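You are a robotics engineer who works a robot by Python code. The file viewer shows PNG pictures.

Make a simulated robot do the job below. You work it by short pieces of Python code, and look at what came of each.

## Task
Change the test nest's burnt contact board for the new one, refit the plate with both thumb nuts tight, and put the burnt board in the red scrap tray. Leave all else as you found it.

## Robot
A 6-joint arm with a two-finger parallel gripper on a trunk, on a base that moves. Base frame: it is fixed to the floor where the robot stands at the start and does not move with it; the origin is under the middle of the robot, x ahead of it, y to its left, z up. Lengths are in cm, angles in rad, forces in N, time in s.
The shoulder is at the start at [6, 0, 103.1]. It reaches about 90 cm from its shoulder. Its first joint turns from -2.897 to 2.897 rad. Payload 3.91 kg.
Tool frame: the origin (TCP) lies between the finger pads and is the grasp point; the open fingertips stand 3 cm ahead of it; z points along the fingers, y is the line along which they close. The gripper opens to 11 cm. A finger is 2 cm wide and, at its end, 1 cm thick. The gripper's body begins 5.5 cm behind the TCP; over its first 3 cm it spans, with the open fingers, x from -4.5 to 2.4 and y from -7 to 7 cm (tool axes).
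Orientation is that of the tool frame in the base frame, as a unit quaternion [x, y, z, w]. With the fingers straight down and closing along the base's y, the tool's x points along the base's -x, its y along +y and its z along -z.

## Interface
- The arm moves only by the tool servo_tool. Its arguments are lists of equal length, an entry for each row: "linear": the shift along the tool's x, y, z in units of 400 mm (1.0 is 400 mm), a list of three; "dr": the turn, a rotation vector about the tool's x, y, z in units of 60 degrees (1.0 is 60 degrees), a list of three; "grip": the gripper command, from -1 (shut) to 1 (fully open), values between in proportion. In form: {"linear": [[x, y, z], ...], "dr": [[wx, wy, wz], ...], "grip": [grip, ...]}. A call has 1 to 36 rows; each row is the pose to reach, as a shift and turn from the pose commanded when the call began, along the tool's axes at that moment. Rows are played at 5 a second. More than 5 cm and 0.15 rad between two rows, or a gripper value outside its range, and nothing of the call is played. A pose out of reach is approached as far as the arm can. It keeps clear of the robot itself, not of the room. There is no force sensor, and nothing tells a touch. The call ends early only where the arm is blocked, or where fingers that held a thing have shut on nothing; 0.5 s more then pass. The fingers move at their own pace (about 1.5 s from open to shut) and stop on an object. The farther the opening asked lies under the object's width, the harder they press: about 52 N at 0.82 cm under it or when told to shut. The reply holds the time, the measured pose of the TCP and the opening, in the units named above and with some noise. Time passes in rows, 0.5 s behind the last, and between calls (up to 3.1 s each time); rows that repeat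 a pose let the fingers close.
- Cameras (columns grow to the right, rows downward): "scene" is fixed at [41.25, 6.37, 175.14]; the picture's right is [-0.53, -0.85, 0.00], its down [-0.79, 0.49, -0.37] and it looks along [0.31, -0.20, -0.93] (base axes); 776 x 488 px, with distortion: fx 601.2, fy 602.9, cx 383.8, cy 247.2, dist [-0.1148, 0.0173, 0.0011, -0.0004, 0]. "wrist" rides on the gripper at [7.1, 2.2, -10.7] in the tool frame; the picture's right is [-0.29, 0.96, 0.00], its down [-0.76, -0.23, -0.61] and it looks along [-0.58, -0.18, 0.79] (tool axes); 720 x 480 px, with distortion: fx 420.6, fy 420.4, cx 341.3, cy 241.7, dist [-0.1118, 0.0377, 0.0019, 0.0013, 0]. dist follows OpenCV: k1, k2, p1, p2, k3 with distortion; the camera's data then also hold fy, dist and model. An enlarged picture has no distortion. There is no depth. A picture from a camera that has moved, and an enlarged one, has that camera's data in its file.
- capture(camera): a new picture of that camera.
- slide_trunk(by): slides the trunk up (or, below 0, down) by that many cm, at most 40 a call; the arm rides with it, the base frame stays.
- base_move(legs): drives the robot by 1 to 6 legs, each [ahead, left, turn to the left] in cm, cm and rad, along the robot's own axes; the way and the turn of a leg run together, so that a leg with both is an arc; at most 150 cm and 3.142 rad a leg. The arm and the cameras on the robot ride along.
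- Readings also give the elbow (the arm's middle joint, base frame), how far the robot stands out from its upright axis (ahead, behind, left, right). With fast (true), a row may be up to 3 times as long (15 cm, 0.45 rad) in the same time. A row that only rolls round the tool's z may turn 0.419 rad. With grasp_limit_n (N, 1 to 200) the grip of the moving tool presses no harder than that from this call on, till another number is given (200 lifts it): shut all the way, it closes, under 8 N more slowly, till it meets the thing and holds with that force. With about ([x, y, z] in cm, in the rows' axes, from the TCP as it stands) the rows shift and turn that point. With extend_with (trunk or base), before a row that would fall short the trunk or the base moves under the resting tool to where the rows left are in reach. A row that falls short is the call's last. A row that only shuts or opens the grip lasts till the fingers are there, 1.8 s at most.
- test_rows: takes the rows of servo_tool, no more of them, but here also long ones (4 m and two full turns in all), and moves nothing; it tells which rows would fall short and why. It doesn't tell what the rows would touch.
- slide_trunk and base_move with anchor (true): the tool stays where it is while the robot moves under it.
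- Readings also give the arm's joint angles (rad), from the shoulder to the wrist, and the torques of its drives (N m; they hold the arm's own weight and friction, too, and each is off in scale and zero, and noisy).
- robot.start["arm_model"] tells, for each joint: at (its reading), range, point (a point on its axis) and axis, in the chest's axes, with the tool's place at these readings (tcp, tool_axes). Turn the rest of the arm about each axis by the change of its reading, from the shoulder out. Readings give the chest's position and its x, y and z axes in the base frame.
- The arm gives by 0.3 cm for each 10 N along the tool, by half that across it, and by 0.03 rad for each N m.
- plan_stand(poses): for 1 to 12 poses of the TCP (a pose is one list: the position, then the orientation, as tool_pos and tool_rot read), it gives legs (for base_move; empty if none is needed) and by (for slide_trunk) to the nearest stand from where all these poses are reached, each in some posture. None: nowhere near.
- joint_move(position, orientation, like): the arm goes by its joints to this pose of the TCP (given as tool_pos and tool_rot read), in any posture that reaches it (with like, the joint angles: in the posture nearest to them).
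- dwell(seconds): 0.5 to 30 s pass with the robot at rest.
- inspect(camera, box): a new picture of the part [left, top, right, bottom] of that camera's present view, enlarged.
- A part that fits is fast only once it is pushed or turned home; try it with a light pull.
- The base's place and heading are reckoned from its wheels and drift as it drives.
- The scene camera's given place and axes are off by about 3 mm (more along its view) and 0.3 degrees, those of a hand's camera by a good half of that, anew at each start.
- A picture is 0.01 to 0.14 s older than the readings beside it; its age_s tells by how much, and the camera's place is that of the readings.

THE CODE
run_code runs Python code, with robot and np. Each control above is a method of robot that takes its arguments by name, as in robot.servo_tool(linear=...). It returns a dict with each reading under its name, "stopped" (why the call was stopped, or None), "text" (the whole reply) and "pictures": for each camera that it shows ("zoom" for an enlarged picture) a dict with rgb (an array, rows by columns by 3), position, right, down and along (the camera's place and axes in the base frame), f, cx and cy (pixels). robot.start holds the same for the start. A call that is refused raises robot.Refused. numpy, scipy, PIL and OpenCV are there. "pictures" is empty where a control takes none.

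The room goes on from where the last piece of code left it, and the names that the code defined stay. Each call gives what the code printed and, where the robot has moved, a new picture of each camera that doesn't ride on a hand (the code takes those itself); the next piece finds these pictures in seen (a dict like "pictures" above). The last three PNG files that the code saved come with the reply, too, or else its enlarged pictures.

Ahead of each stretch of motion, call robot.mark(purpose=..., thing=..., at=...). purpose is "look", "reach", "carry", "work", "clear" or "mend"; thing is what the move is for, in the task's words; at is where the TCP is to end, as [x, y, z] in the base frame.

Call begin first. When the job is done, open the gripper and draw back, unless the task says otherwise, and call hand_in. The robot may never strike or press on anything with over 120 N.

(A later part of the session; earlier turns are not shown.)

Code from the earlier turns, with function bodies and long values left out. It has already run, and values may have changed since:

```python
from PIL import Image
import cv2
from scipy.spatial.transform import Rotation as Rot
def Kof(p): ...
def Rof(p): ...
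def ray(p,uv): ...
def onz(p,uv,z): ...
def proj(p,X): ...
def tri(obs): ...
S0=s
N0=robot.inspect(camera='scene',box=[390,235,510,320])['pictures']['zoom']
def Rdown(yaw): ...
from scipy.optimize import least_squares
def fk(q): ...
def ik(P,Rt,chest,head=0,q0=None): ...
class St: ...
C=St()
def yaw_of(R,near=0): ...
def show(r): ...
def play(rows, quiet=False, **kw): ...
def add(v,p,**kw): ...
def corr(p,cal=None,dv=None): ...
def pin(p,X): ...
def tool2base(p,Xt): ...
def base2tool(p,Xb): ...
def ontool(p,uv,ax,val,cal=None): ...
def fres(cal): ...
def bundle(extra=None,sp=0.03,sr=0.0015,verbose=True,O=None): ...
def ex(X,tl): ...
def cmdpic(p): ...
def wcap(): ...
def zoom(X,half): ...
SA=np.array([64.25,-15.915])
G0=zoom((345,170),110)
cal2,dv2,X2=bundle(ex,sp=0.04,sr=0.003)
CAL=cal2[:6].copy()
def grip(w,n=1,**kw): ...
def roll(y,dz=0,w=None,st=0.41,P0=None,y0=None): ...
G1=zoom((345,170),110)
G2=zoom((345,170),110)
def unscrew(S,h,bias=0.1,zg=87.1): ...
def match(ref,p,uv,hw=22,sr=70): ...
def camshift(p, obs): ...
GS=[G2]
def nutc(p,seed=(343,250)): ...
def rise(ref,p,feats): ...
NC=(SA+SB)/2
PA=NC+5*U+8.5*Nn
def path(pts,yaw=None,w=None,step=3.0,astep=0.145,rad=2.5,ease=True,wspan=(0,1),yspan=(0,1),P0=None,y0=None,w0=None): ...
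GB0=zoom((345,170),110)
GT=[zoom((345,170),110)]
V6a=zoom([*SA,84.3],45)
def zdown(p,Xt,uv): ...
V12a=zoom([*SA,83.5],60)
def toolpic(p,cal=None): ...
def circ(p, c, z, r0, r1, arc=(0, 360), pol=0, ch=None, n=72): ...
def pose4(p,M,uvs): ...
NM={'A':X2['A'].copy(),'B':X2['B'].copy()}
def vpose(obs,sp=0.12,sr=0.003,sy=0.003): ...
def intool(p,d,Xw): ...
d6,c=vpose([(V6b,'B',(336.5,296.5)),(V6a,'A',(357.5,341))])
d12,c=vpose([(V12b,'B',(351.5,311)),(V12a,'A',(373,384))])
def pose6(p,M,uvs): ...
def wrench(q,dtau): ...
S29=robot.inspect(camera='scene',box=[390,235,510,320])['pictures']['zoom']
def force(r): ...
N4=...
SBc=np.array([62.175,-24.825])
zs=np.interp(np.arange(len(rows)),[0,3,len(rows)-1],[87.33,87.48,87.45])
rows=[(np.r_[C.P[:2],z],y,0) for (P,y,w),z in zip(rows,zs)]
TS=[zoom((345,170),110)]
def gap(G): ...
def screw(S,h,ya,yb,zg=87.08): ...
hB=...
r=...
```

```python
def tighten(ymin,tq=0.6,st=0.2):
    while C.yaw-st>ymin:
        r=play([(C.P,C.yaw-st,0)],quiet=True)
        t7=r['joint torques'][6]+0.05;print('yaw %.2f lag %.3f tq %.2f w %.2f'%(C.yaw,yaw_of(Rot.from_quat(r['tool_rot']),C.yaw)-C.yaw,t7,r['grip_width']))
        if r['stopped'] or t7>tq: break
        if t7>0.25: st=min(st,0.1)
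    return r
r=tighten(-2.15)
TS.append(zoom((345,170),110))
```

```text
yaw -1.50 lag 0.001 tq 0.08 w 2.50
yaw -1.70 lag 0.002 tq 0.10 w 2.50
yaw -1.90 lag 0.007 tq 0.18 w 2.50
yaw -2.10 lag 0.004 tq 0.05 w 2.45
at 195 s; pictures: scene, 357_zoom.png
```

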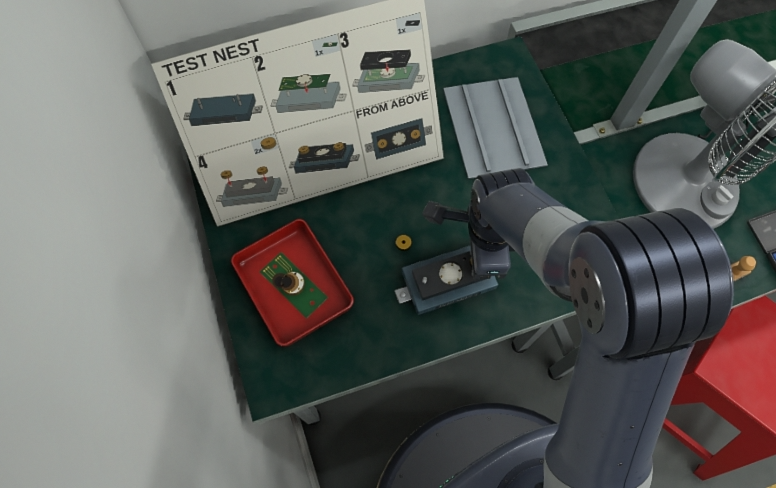

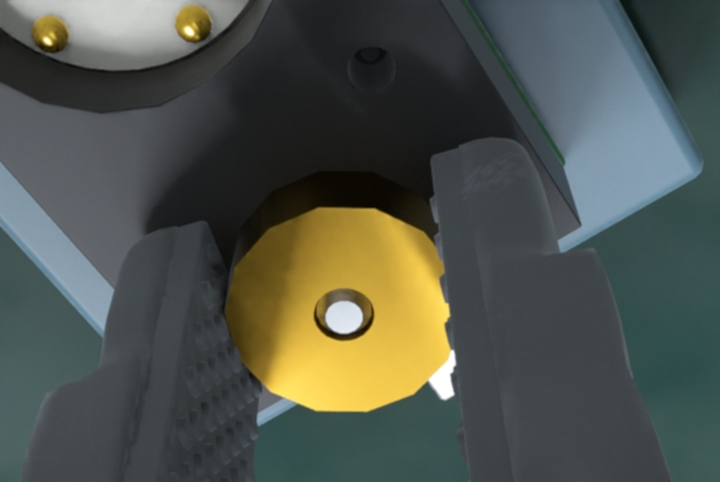

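```python
from scipy.ndimage import gaussian_filter1d
def nutang(G):
    t=toolpic(G);c=circ(t,(0,0),2.0,0.26,0.45,ch=(1,0,-1),pol=1)[0]
    th=np.radians(np.r_[np.arange(-55,70,1.),np.arange(135,255,1.)]);rr=np.linspace(1.18,1.4,90)
    Xs=np.stack([c[0]+np.outer(np.cos(th),rr),c[1]+np.outer(np.sin(th),rr),np.full((len(th),90),2.0)],-1)
    uv=pin(t,Xs.reshape(-1,3)).reshape(len(th),90,2).astype(np.float32)
    im=G['rgb'].astype(np.float32)@np.array([1,0.5,-0.8],np.float32)
    g=gaussian_filter1d(cv2.remap(im,uv[...,0],uv[...,1],cv2.INTER_LINEAR),3,axis=1,order=1);R=rr[g.argmin(1)]
    A=np.c_[np.cos(14*th),np.sin(14*th),np.ones_like(th),np.cos(th),np.sin(th),np.cos(2*th),np.sin(2*th)]
    x=least_squares(lambda x:A@x-R,np.r_[0,0,1.29,0,0,0,0],loss='cauchy',f_scale=0.01).x
    a=np.arctan2(x[1],x[0])/14;per=2*np.pi/14
    return dict(hand=round(a%per,3),world=round((G['cy_']-a)%per,3),amp=round(np.hypot(x[0],x[1]),4))
for G in (G1,G2,GB0,GT[0],TS[-2],TS[-1]): print(nutang(G))
print(gap(TS[-1]))
r=play([(C.P,C.yaw,0)]+roll(C.yaw-0.56,st=0.19),grasp_limit_n=200)
TS.append(zoom((345,170),110));print(nutang(TS[-1]),gap(TS[-1]))
```

```text
{'hand': np.float64(0.373), 'world': np.float64(0.217), 'amp': np.float64(0.0124)}
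{'hand': np.float64(0.39), 'world': np.float64(0.066), 'amp': np.float64(0.013)}
{'hand': np.float64(0.32), 'world': np.float64(0.22), 'amp': np.float64(0.0128)}
{'hand': np.float64(0.389), 'world': np.float64(0.336), 'amp': np.float64(0.0126)}
{'hand': np.float64(0.233), 'world': np.float64(0.262), 'amp': np.float64(0.0136)}
{'hand': np.float64(0.091), 'world': np.float64(0.053), 'amp': np.float64(0.0133)}
(-0.0685759660653984, np.float64(0.204), np.float64(0.327))
t 196.6 stop None pos [62.25, -24.72, 87.22] err [0.078 0.105 0.145] yaw -2.6444/-2.6600 z [ 0.005 -0.003] w 2.3 
   q [0.351, 0.618, 0.0, 1.78, -0.002, 0.737, 2.292] tau [-1.09, -14.78, 0.65, -2.77, 0.52, 0.39, 0.36] chest [19.41, -11.15, 103.13]
{'hand': np.float64(0.259), 'world': np.float64(0.223), 'amp': np.float64(0.0114)} (-0.12123047981078117, np.float64(0.205), np.float64(0.299))
at 197 s; pictures: scene, 361_zoom.png
```

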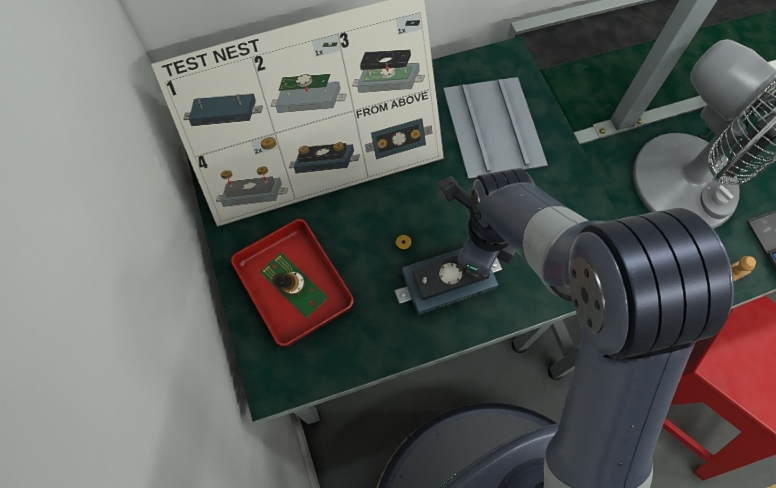

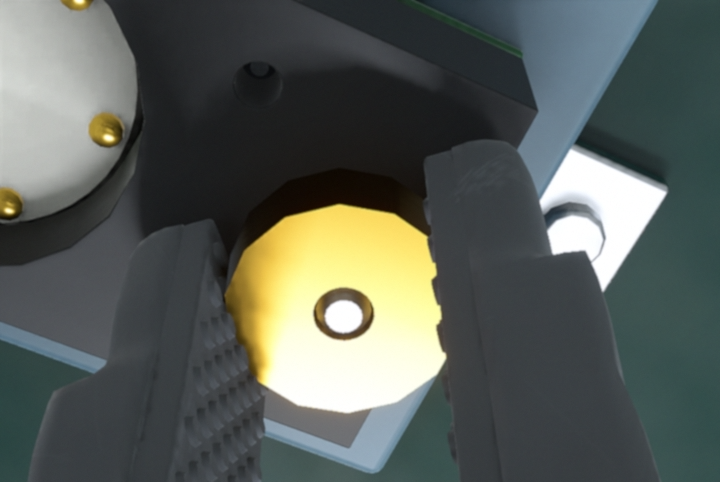

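```python
r=play(roll(C.yaw-0.18,st=0.1))
TS.append(zoom((345,170),110));print(nutang(TS[-1]),gap(TS[-1]))
```

```text
t 197.4 stop None pos [62.26, -24.73, 87.21] err [0.088 0.095 0.135] yaw -2.8221/-2.8400 z [ 0.009 -0.003] w 2.31 
   q [0.353, 0.618, 0.0, 1.782, 0.002, 0.731, 2.468] tau [-0.43, -14.91, 0.7, -2.96, 0.71, 0.39, 0.57] chest [19.4, -11.14, 103.13]
{'hand': np.float64(0.234), 'world': np.float64(0.068), 'amp': np.float64(0.0109)} (-0.550393908325678, np.float64(0.235), np.float64(0.284))
at 197 s; pictures: scene, 365_zoom.png
```

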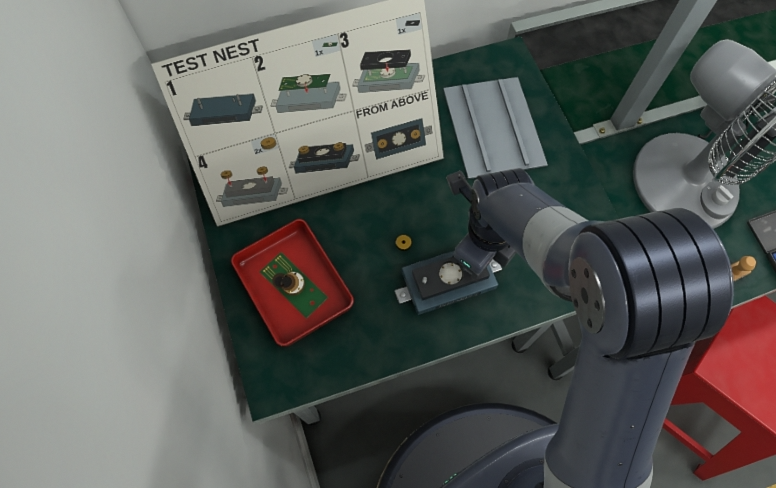

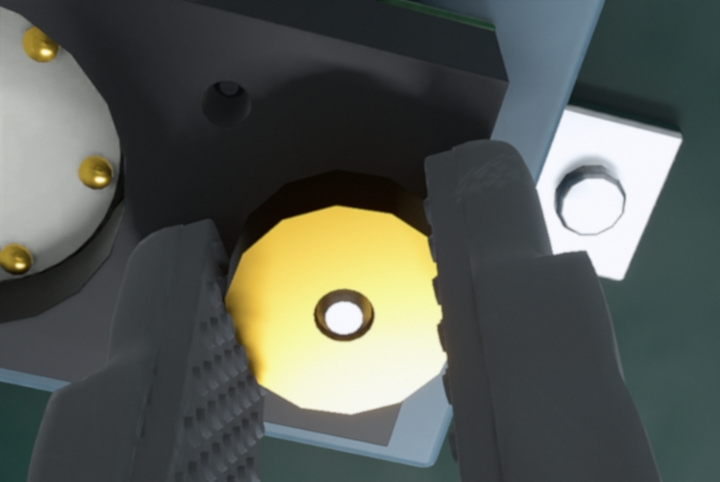

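```python
for k in range(2):
    r=play(roll(C.yaw-0.2,st=0.101))
    TS.append(zoom((345,170),110));a=nutang(TS[-1]);print(a)
    if r['stopped'] or r['joint torques'][6]>0.95 or abs(a['hand']-nutang(TS[-2])['hand'])>0.1: break
```

```text
t 198.0 stop None pos [62.23, -24.74, 87.21] err [0.058 0.085 0.135] yaw -3.0155/-3.0400 z [ 0.004 -0.002] w 2.41 
   q [0.353, 0.62, 0.0, 1.78, 0.0, 0.738, 2.662] tau [-0.24, -14.85, 0.81, -3.0, 0.87, 0.37, 0.54] chest [19.4, -11.14, 103.13]
{'hand': np.float64(0.133), 'world': np.float64(0.417), 'amp': np.float64(0.0132)}
at 198 s; pictures: scene, 369_zoom.png
```

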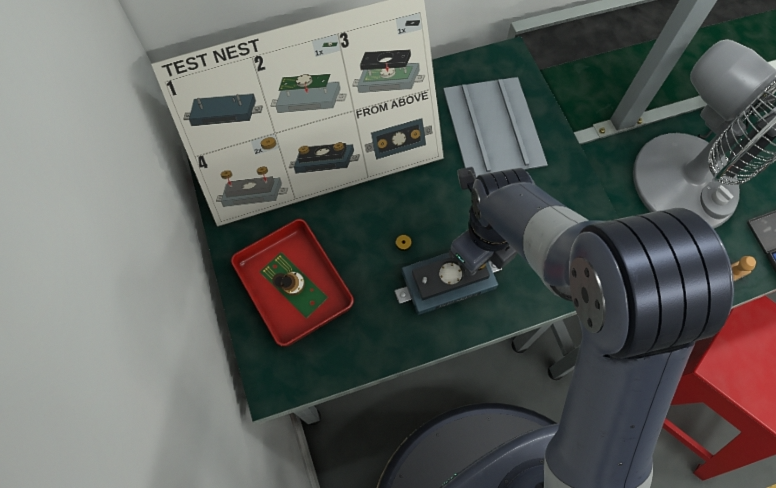

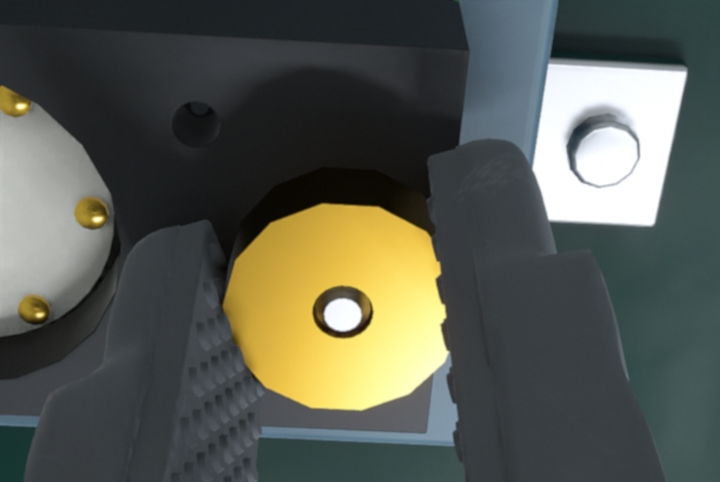

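```python
nA=onz(S29,(121,40),81.2)+NM['A']-onz(S29,(242,248),85.227);print(nA,PA)
PA2=(nA[:2]-[0.09,0.07]+np.array([72.6,-17.29]))/2;print(PA2)
robot.mark(purpose='clear',thing='right thumb nut',at=C.P.tolist())
r=grip(4.0);TB=zoom((345,170),110);print(nutang(TB));TBz=zoom((340,193),20)
robot.mark(purpose='reach',thing='left thumb nut',at=[*PA2,83.25])
r=play(path([[C.P[0],C.P[1],90.2],[*PA2,90.2],[*PA2,83.25]],yaw=-1.1,rad=1.8,step=2.5))
N5=zoom((345,170),110);print(nutc(N5))
```

```text
[ 72.577 -17.397  81.2  ] [ 72.626 -17.422]
[ 72.544 -17.379]
t 198.8 stop None pos [62.31, -24.7, 87.09] err [0.138 0.125 0.015] yaw -3.0336/-3.0400 z [ 0.004 -0.002] w 4.0 
   q [0.353, 0.621, 0.0, 1.778, 0.0, 0.738, 2.681] tau [-0.4, -15.55, 0.64, -4.42, 0.05, 0.04, 0.01] chest [19.4, -11.12, 103.13]
{'hand': np.float64(0.113), 'world': np.float64(0.438), 'amp': np.float64(0.0129)}
t 202.1 stop None pos [72.51, -17.17, 83.34] err [-0.034  0.209  0.09 ] yaw -1.0983/-1.1000 z [0.003 0.005] w 4.0 
   q [0.129, 0.852, 0.0, 1.484, 0.007, 0.805, 0.963] tau [-0.97, -19.06, 0.74, -4.89, 0.02, 0.04, -0.01] chest [19.43, -11.11, 103.13]
(array([342.858, 306.698]), array([202.743, 232.181]))
at 202 s; pictures: scene, 373_zoom.png, 375_zoom.png, 378_zoom.png
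```

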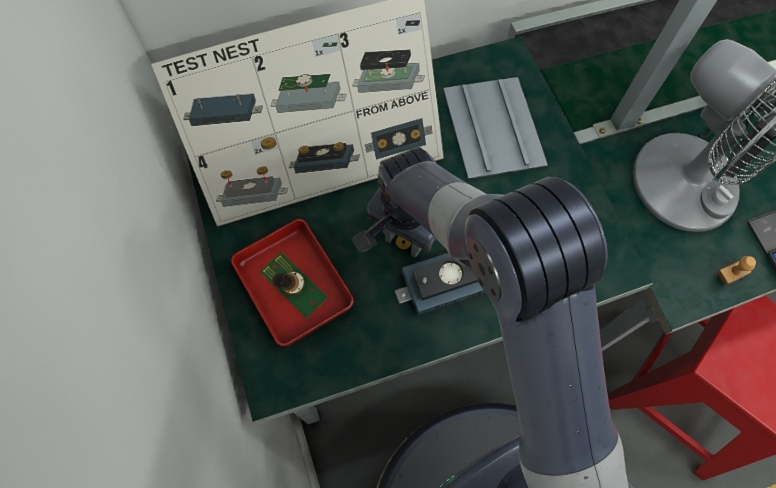

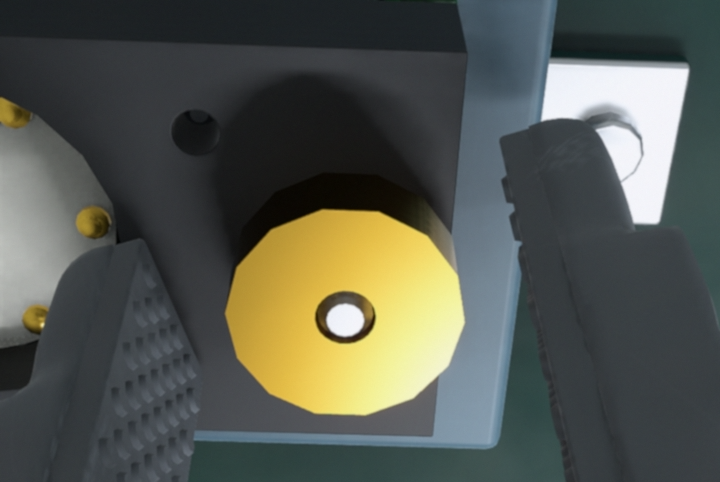

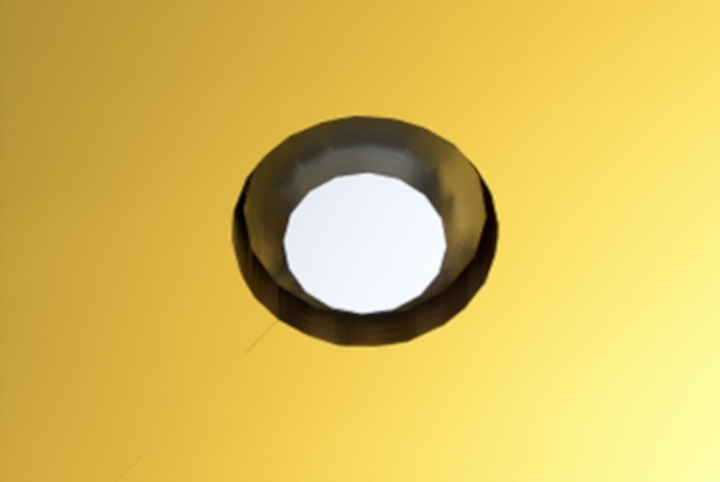

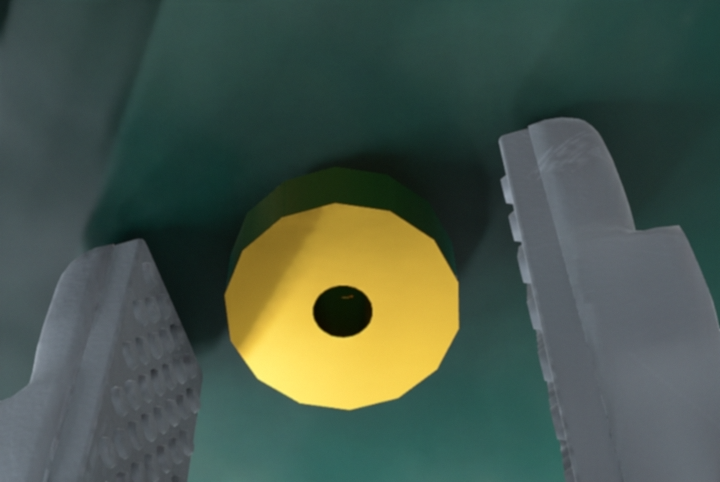

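```python
r=grip(0)
robot.mark(purpose='carry',thing='left thumb nut',at=[*SA,87.5])
P=np.r_[SA+[-0.04,-0.03],88.8]
r=play(path([[*PA2,90.5],[P[0],P[1],90.5],P],yaw=0.3,rad=1.8,step=2.2,yspan=(0.1,0.92)))
N6=zoom((345,170),110);N6w=wcap()
NM['tFL']=X2['tFL'].copy()
N6b=zoom(NM['B'],50);N6t=zoom(NM['tFL'],50)
im=np.vstack([np.hstack([N6['rgb'],np.pad(N6w['rgb'],((0,2),(0,0),(0,0)))])]);Image.fromarray(im).save('a0.png')
Image.fromarray(N6b['rgb']).save('a1.png');Image.fromarray(N6t['rgb']).save('a2.png')
```

```text
t 202.6 stop None pos [72.67, -17.19, 83.44] err [0.126 0.189 0.19 ] yaw -1.0956/-1.1000 z [0.    0.004] w 2.34 
   q [0.127, 0.852, 0.0, 1.482, 0.005, 0.808, 0.963] tau [0.7, -18.05, 0.75, -4.91, -0.13, -0.09, -0.08] chest [19.42, -11.1, 103.13]
t 205.5 stop None pos [64.09, -15.76, 88.84] err [-0.12   0.185  0.04 ] yaw 0.2991/0.3000 z [-0.004  0.001] w 2.3 
   q [0.12, 0.578, 0.0, 1.777, 0.0, 0.787, -0.421] tau [0.03, -14.9, 0.73, -4.43, 0.13, -0.03, -0.07] chest [19.4, -11.1, 103.13]
at 205 s; pictures: scene, a0.png, a1.png, a2.png
```

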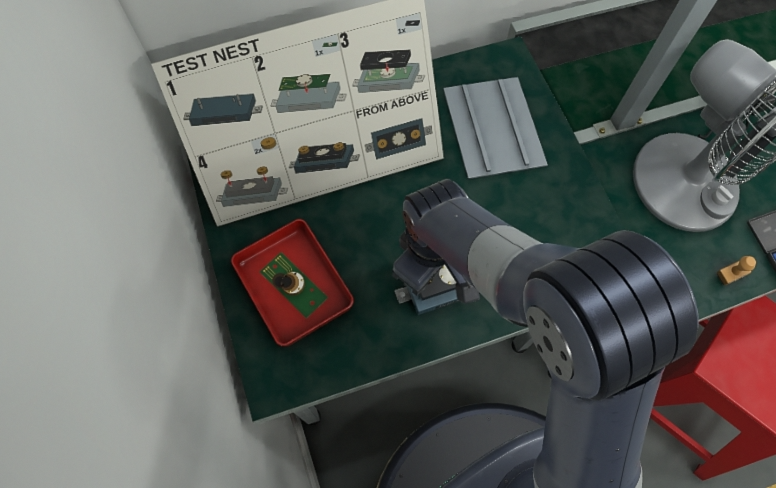

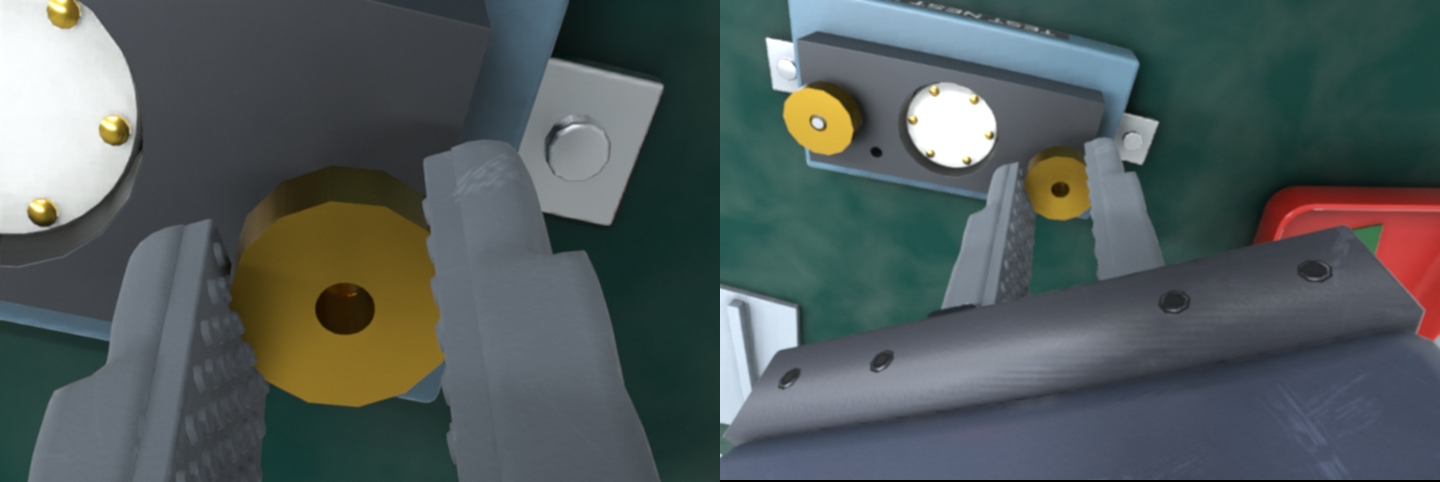

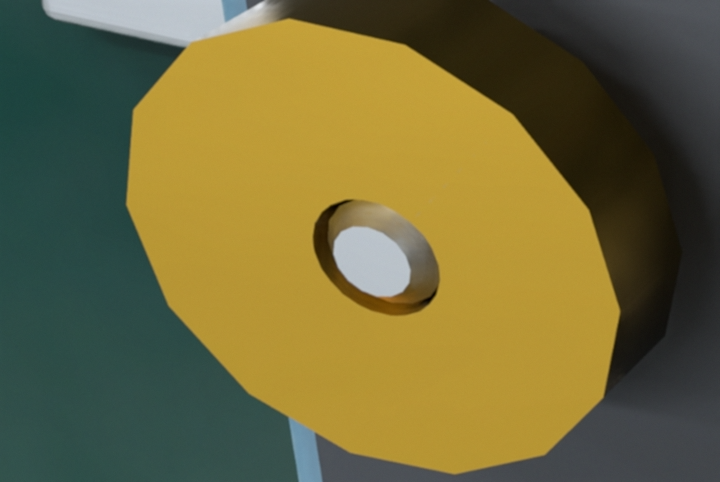

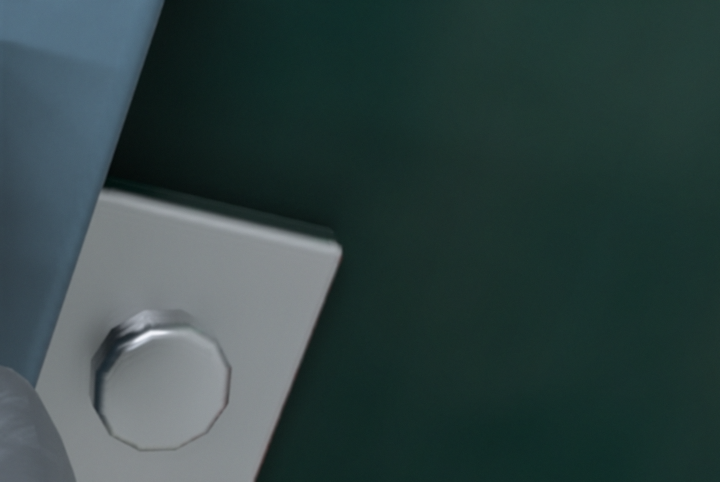

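```python
for zt in (80.3,80.38):
    NM['t']=(onz(corr(V12a,CAL,d12),(344,427),zt)+onz(corr(V6a,CAL,d6),(331,435),zt))/2
    ob=[(N6b,'B',(372,261.5)),(N6t,'tFL',(343,249)),(N6,'t',(610,226)),(N6,'pFL',(490,28))]
    for o in (ob[:3],ob):
        dN,c=vpose(o,sr=0.004);print(NM['t'],dN,c,intool(N6,dN,NM['A']))
print(circ(toolpic(N6),(0,0),1.96,0.25,0.4))
print(C.R.inv().apply(np.r_[64.35,-15.8,0]-np.r_[r['tool_pos'][:2],0]))
```

```text
[ 66.431 -11.723  80.3  ] [-0.048 -0.004  0.019  0.002  0.003 -0.004] 19.0 [-0.123  0.003  3.592]
[ 66.431 -11.723  80.3  ] [-0.018  0.058  0.038 -0.004  0.008 -0.008] 29.0 [-0.099 -0.032  3.611]
[ 66.403 -11.784  80.38 ] [-0.028 -0.009  0.002  0.001  0.004 -0.005] 21.3 [-0.11   0.016  3.575]
[ 66.403 -11.784  80.38 ] [-0.012  0.07   0.023 -0.007  0.007 -0.01 ] 31.2 [-0.091 -0.031  3.595]
(array([0.002, 0.028, 1.96 ]), np.float64(0.324), 0.0015)
[-0.237 -0.115  0.   ]
at 205 s; pictures: none, as the robot has not moved
```

```python
P0=C.P+C.R.apply([-0.115,-0.04,0]);print(P0)
r=play([(np.r_[P0[:2],z],C.yaw,0) for z in (88.65,88.4,88.15)]);print(force(r))
N7=zoom((345,170),110)
if force(r)[2]<4.5 and r['tool_pos'][2]-C.P[2]<0.25:
    r=play([(np.r_[P0[:2],z],C.yaw,0) for z in (87.85,87.6,87.38)]);print(force(r))
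    N8=zoom((345,170),110);print(gap(N8))
```

```text
[ 64.332 -15.949  88.8  ]
t 206.5 stop None pos [64.3, -15.75, 88.25] err [-0.032  0.199  0.1  ] yaw 0.2991/0.3000 z [-0.004  0.001] w 2.3 
   q [0.117, 0.595, 0.0, 1.775, -0.002, 0.775, -0.415] tau [-1.05, -14.69, 0.75, -4.84, 0.2, -0.41, 0.03] chest [19.39, -11.11, 103.13]
[-3.509 -1.333  3.297  0.168 -0.236  0.08 ]
t 207.3 stop None pos [64.22, -15.86, 87.7] err [-0.112  0.089  0.32 ] yaw 0.2971/0.3000 z [-0.006 -0.001] w 2.3 
   q [0.119, 0.607, 0.0, 1.775, -0.002, 0.764, -0.417] tau [-2.16, -12.53, 0.78, -5.49, 0.55, -0.98, -0.01] chest [19.31, -11.07, 103.07]
[-9.027 -3.411  9.594  0.118 -0.744  0.04 ]
(0.3290548191531193, np.float64(0.199), np.float64(0.325))
at 207 s; pictures: scene, 392_zoom.png, 395_zoom.png
```

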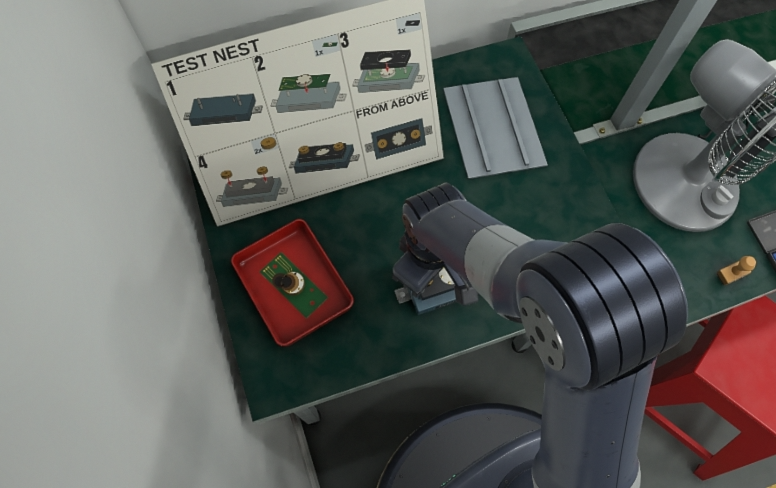

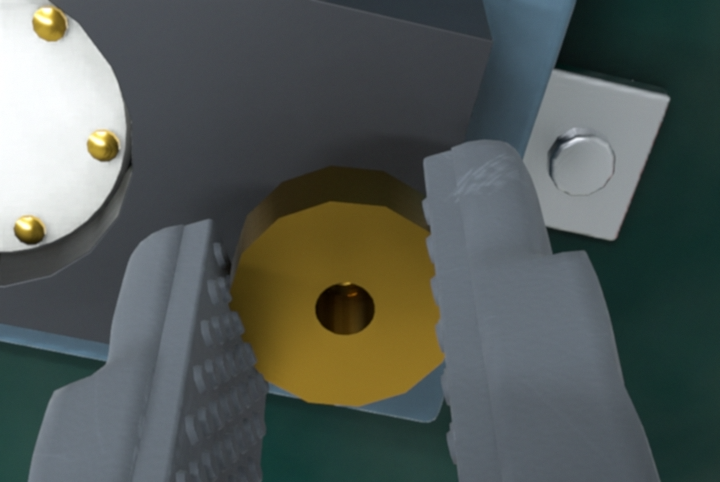

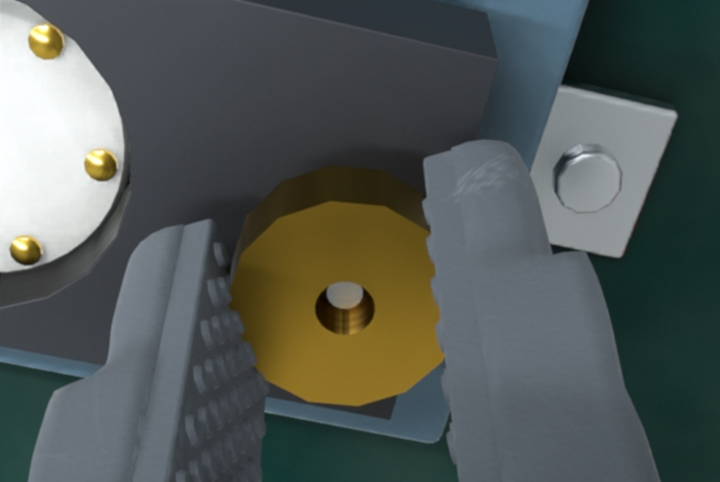

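```python
SAc=np.array([64.21,-15.95])
robot.mark(purpose='work',thing='left thumb nut',at=[*SAc,87.1])
rows=roll(-3.05);n=len(rows);P0=C.P.copy()
rows=[(np.r_[P0[:2]+(SAc-P0[:2])*min(1,(i+1)/2),np.interp(i,[0,2,n-1],[87.4,87.45,87.42])],y,0) for i,(P,y,w) in enumerate(rows)]
r=play(rows);print(force(r));TA=[zoom((345,170),110)];g=gap(TA[-1]);print(g,nutang(TA[-1]))
hA=0.345
if g[0]<0.305 and not r['stopped']:
    for k in range(3):
        r=screw(SAc,hA,2.78,-3.05);hA-=0.093;print(force(r))
        TA.append(zoom((345,170),110));print(gap(TA[-1]))
        if r['stopped'] or abs(r['joint torques'][6])>0.3:break
```

```text
t 209.6 stop None pos [64.45, -15.73, 87.66] err [0.24 0.22 0.24] yaw -3.0456/-3.0500 z [-0.     0.002] w 2.3 
   q [0.119, 0.607, 0.0, 1.777, 0.002, 0.756, 2.925] tau [0.62, -13.4, 0.75, -3.19, -0.3, 0.33, -0.01] chest [19.42, -11.04, 103.16]
[-0.854  2.748  5.021 -0.077 -0.504  0.039]
(0.2915539805379061, np.float64(0.203), np.float64(0.321)) {'hand': np.float64(0.173), 'world': np.float64(0.367), 'amp': np.float64(0.0126)}
t 217.2 stop None pos [64.18, -15.79, 87.34] err [-0.03   0.16   0.008] yaw -3.0456/-3.0500 z [0. 0.] w 2.47 
   q [0.119, 0.611, 0.0, 1.784, -0.002, 0.745, 2.929] tau [-0.8, -16.36, 0.74, -5.3, 0.22, -0.29, -0.07] chest [19.4, -11.06, 103.16]
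[-2.091 -0.599 -1.043 -0.136 -0.046 -0.02 ]
(0.1927910858977525, np.float64(0.205), np.float64(0.326))
t 225.1 stop None pos [64.23, -15.78, 87.29] err [0.02  0.17  0.051] yaw -3.0536/-3.0500 z [0.002 0.   ] w 2.27 
   q [0.119, 0.613, 0.0, 1.782, -0.003, 0.742, 2.936] tau [0.37, -14.29, 0.65, -4.3, -0.26, 0.13, -0.02] chest [19.41, -11.03, 103.16]
[-2.736  2.357  3.062 -0.031 -0.682  0.032]
(0.10220633179826635, np.float64(0.206), np.float64(0.327))
t 233.0 stop None pos [64.16, -15.75, 87.24] err [-0.05   0.2    0.094] yaw -3.0536/-3.0500 z [0. 0.] w 2.45 
   q [0.117, 0.616, 0.0, 1.784, -0.002, 0.74, 2.937] tau [-0.26, -15.55, 0.82, -3.38, -0.01, 0.57, 0.05] chest [19.44, -11.05, 103.16]
[ 1.722  0.027 -0.718  0.103 -0.173  0.1  ]
(0.00890835198678283, np.float64(0.207), np.float64(0.329))
at 233 s; pictures: scene, 402_zoom.png, 405_zoom.png, 408_zoom.png
```

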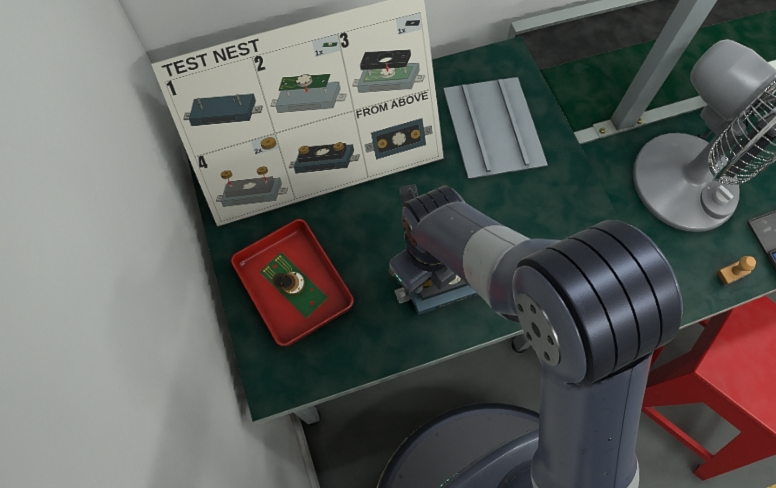

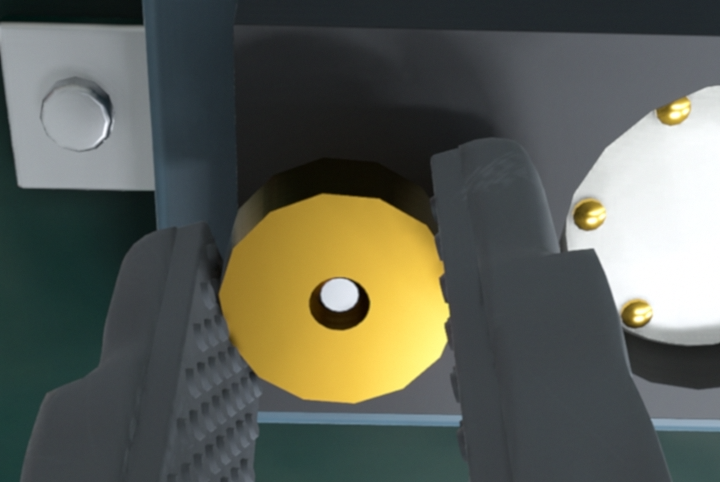

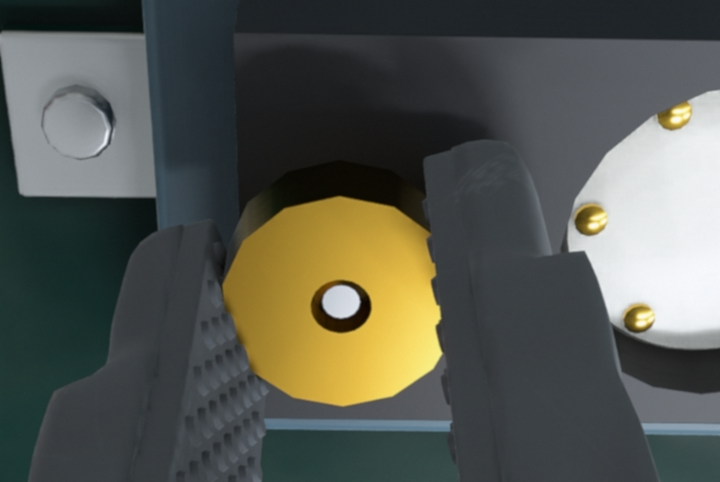

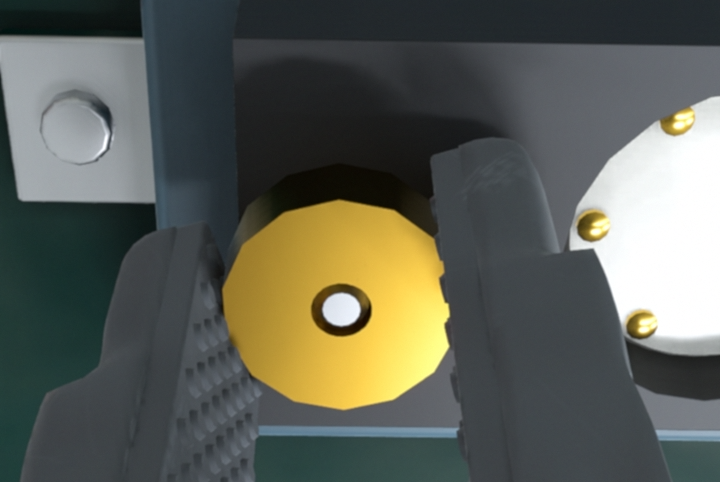

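```python
r=screw(SAc,0.075,2.8,-2.1);TA.append(zoom((345,170),110));print(nutang(TA[-1]),gap(TA[-1]))
```

```text
t 240.1 stop None pos [64.16, -15.78, 87.24] err [-0.05   0.17   0.163] yaw -2.0810/-2.1000 z [ 0.003 -0.005] w 2.31 
   q [0.117, 0.616, 0.0, 1.784, -0.003, 0.738, 1.965] tau [-1.09, -14.26, 0.83, -3.5, 0.95, 0.34, 0.64] chest [19.42, -11.07, 103.16]
{'hand': np.float64(0.339), 'world': np.float64(0.254), 'amp': np.float64(0.0124)} (-0.0664863212369025, np.float64(0.205), np.float64(0.328))
at 240 s; pictures: scene, 412_zoom.png
```

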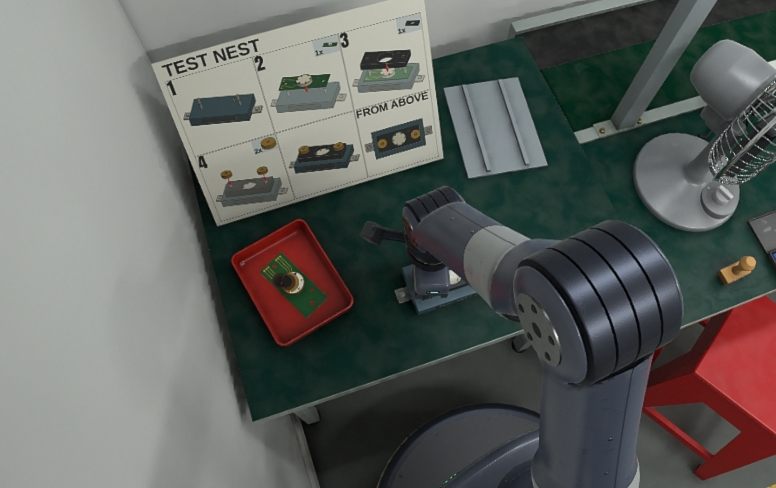

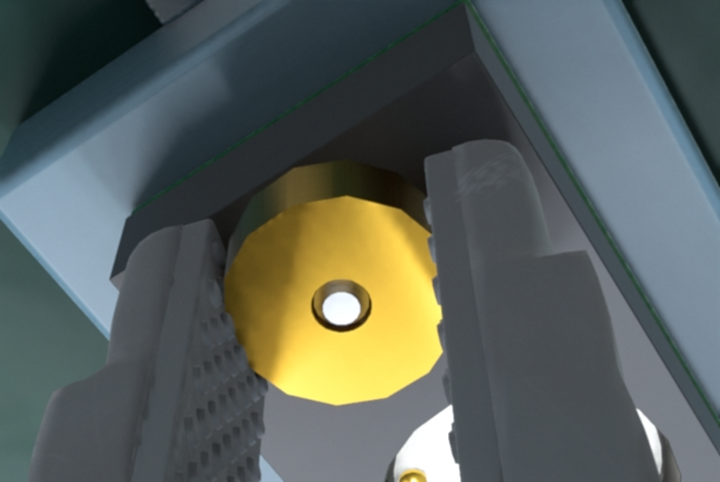

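```python
r=play(roll(C.yaw-0.16,st=0.081));TA.append(zoom((345,170),110));print(nutang(TA[-1]),gap(TA[-1]))
```

```text
t 240.7 stop None pos [64.14, -15.79, 87.23] err [-0.07   0.16   0.153] yaw -2.2349/-2.2600 z [0.008 0.002] w 2.39 
   q [0.12, 0.614, 0.0, 1.787, 0.002, 0.731, 2.114] tau [0.41, -14.7, 0.78, -2.69, 0.66, 0.42, 0.61] chest [19.43, -11.05, 103.16]
{'hand': np.float64(0.247), 'world': np.float64(0.186), 'amp': np.float64(0.0132)} (-0.06866833608078025, np.float64(0.204), np.float64(0.326))
at 241 s; pictures: scene, 416_zoom.png
```

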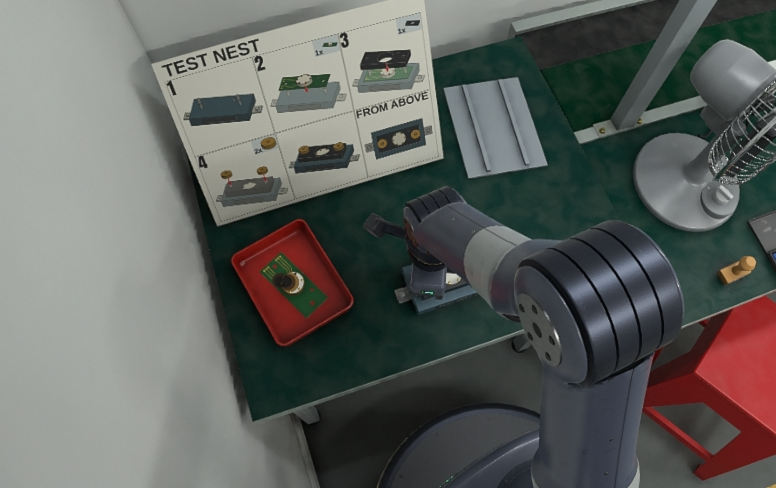

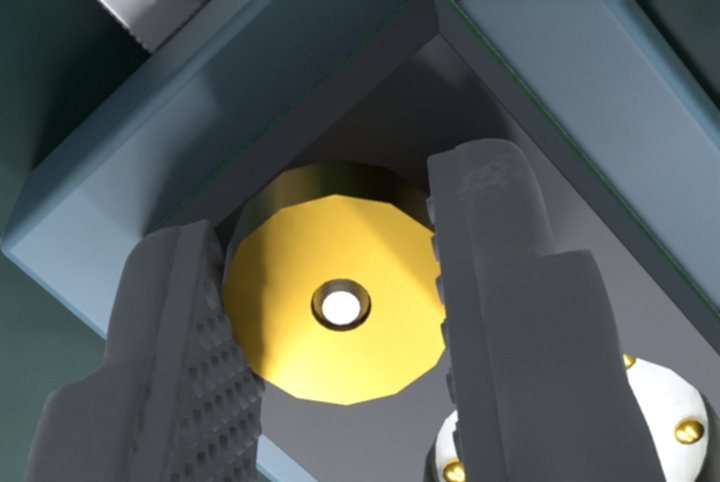

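```python
PE=[58,-29,100]
robot.mark(purpose='clear',thing='left thumb nut',at=PE)
r=play([(C.P,C.yaw,4.2)]+path([[C.P[0],C.P[1],95],PE],w0=4.2,w=11,rad=4,step=3,wspan=(0.25,0.9)))
E0=zoom([*NC,84],150)
E1=robot.inspect(camera='scene',box=[390,235,510,320])['pictures']['zoom']
E2=robot.inspect(camera='scene',box=[205,210,385,352])['pictures']['zoom']
SE=robot.capture(camera='scene')['pictures']['scene']
print('nest',[match(N0,E1,uv,sr=12)[0]-uv for uv in [(241,247),(549,148),(169,197),(229,359),(613,232),(549,76)]])
print('others',[match(S0,SE,uv,hw=10,sr=8)[0]-uv for uv in [(234,260),(302,221),(283,344),(447,88),(470,176),(219,223),(740,268)]])
```

```text
t 243.8 stop None pos [58.03, -28.94, 100.02] err [0.03 0.06 0.02] yaw -2.2572/-2.2600 z [0.002 0.001] w 10.95 
   q [0.499, 0.321, 0.0, 1.724, 0.002, 1.096, 1.754] tau [-0.35, -11.49, 0.74, -6.2, -0.01, -0.03, 0.0] chest [19.38, -11.08, 103.16]
nest [array([-0.053, -0.039]), array([-0.104, -0.01 ]), array([0.426, 0.819]), array([ 1.396, -0.324]), array([ 0.064, -0.196]), array([ 0.324, -0.499])]
others [array([-0.082,  0.058]), array([-0.097, -0.071]), array([ 0.02, -0.02]), array([ 0.114, -0.   ]), array([ 0.02 , -0.168]), array([-0.042, -0.071]), array([ 0.01 , -0.006])]
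at 244 s; pictures: scene, 420_zoom.png, 421_zoom.png, 422_zoom.png
```

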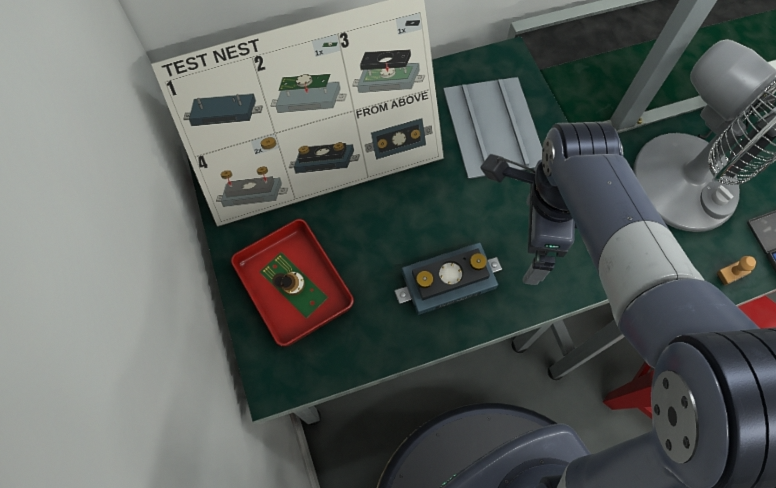

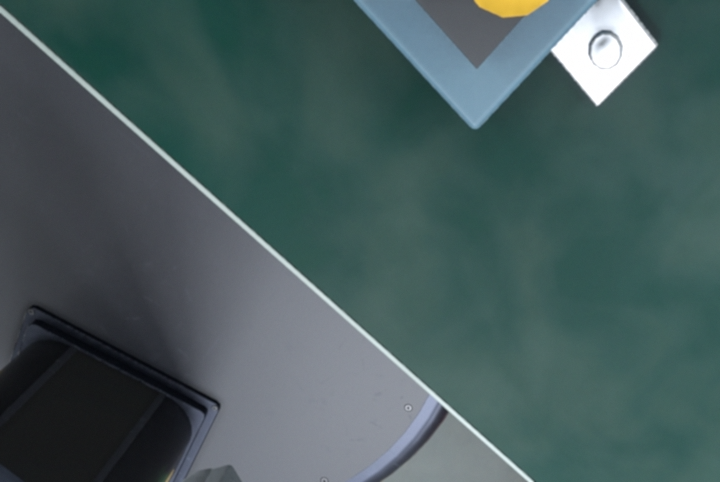

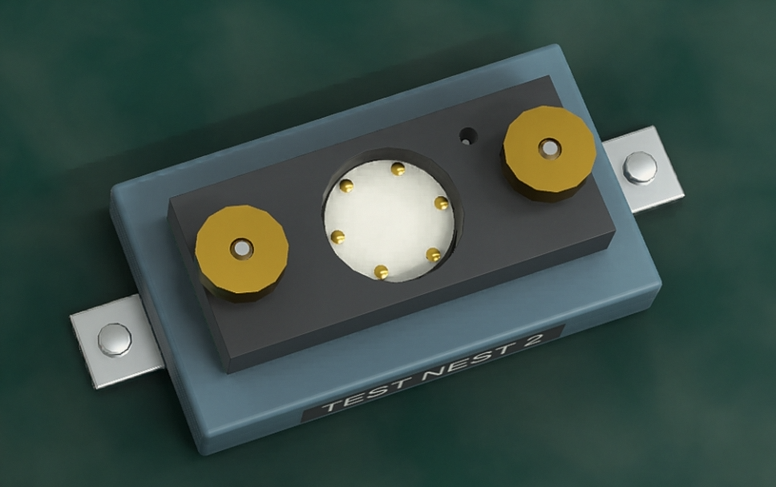

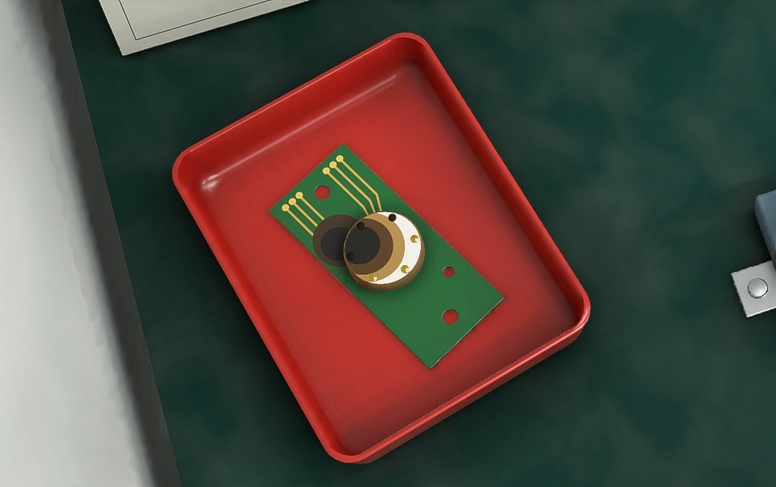

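Request:
hand_in()

```text
Handed in.
```

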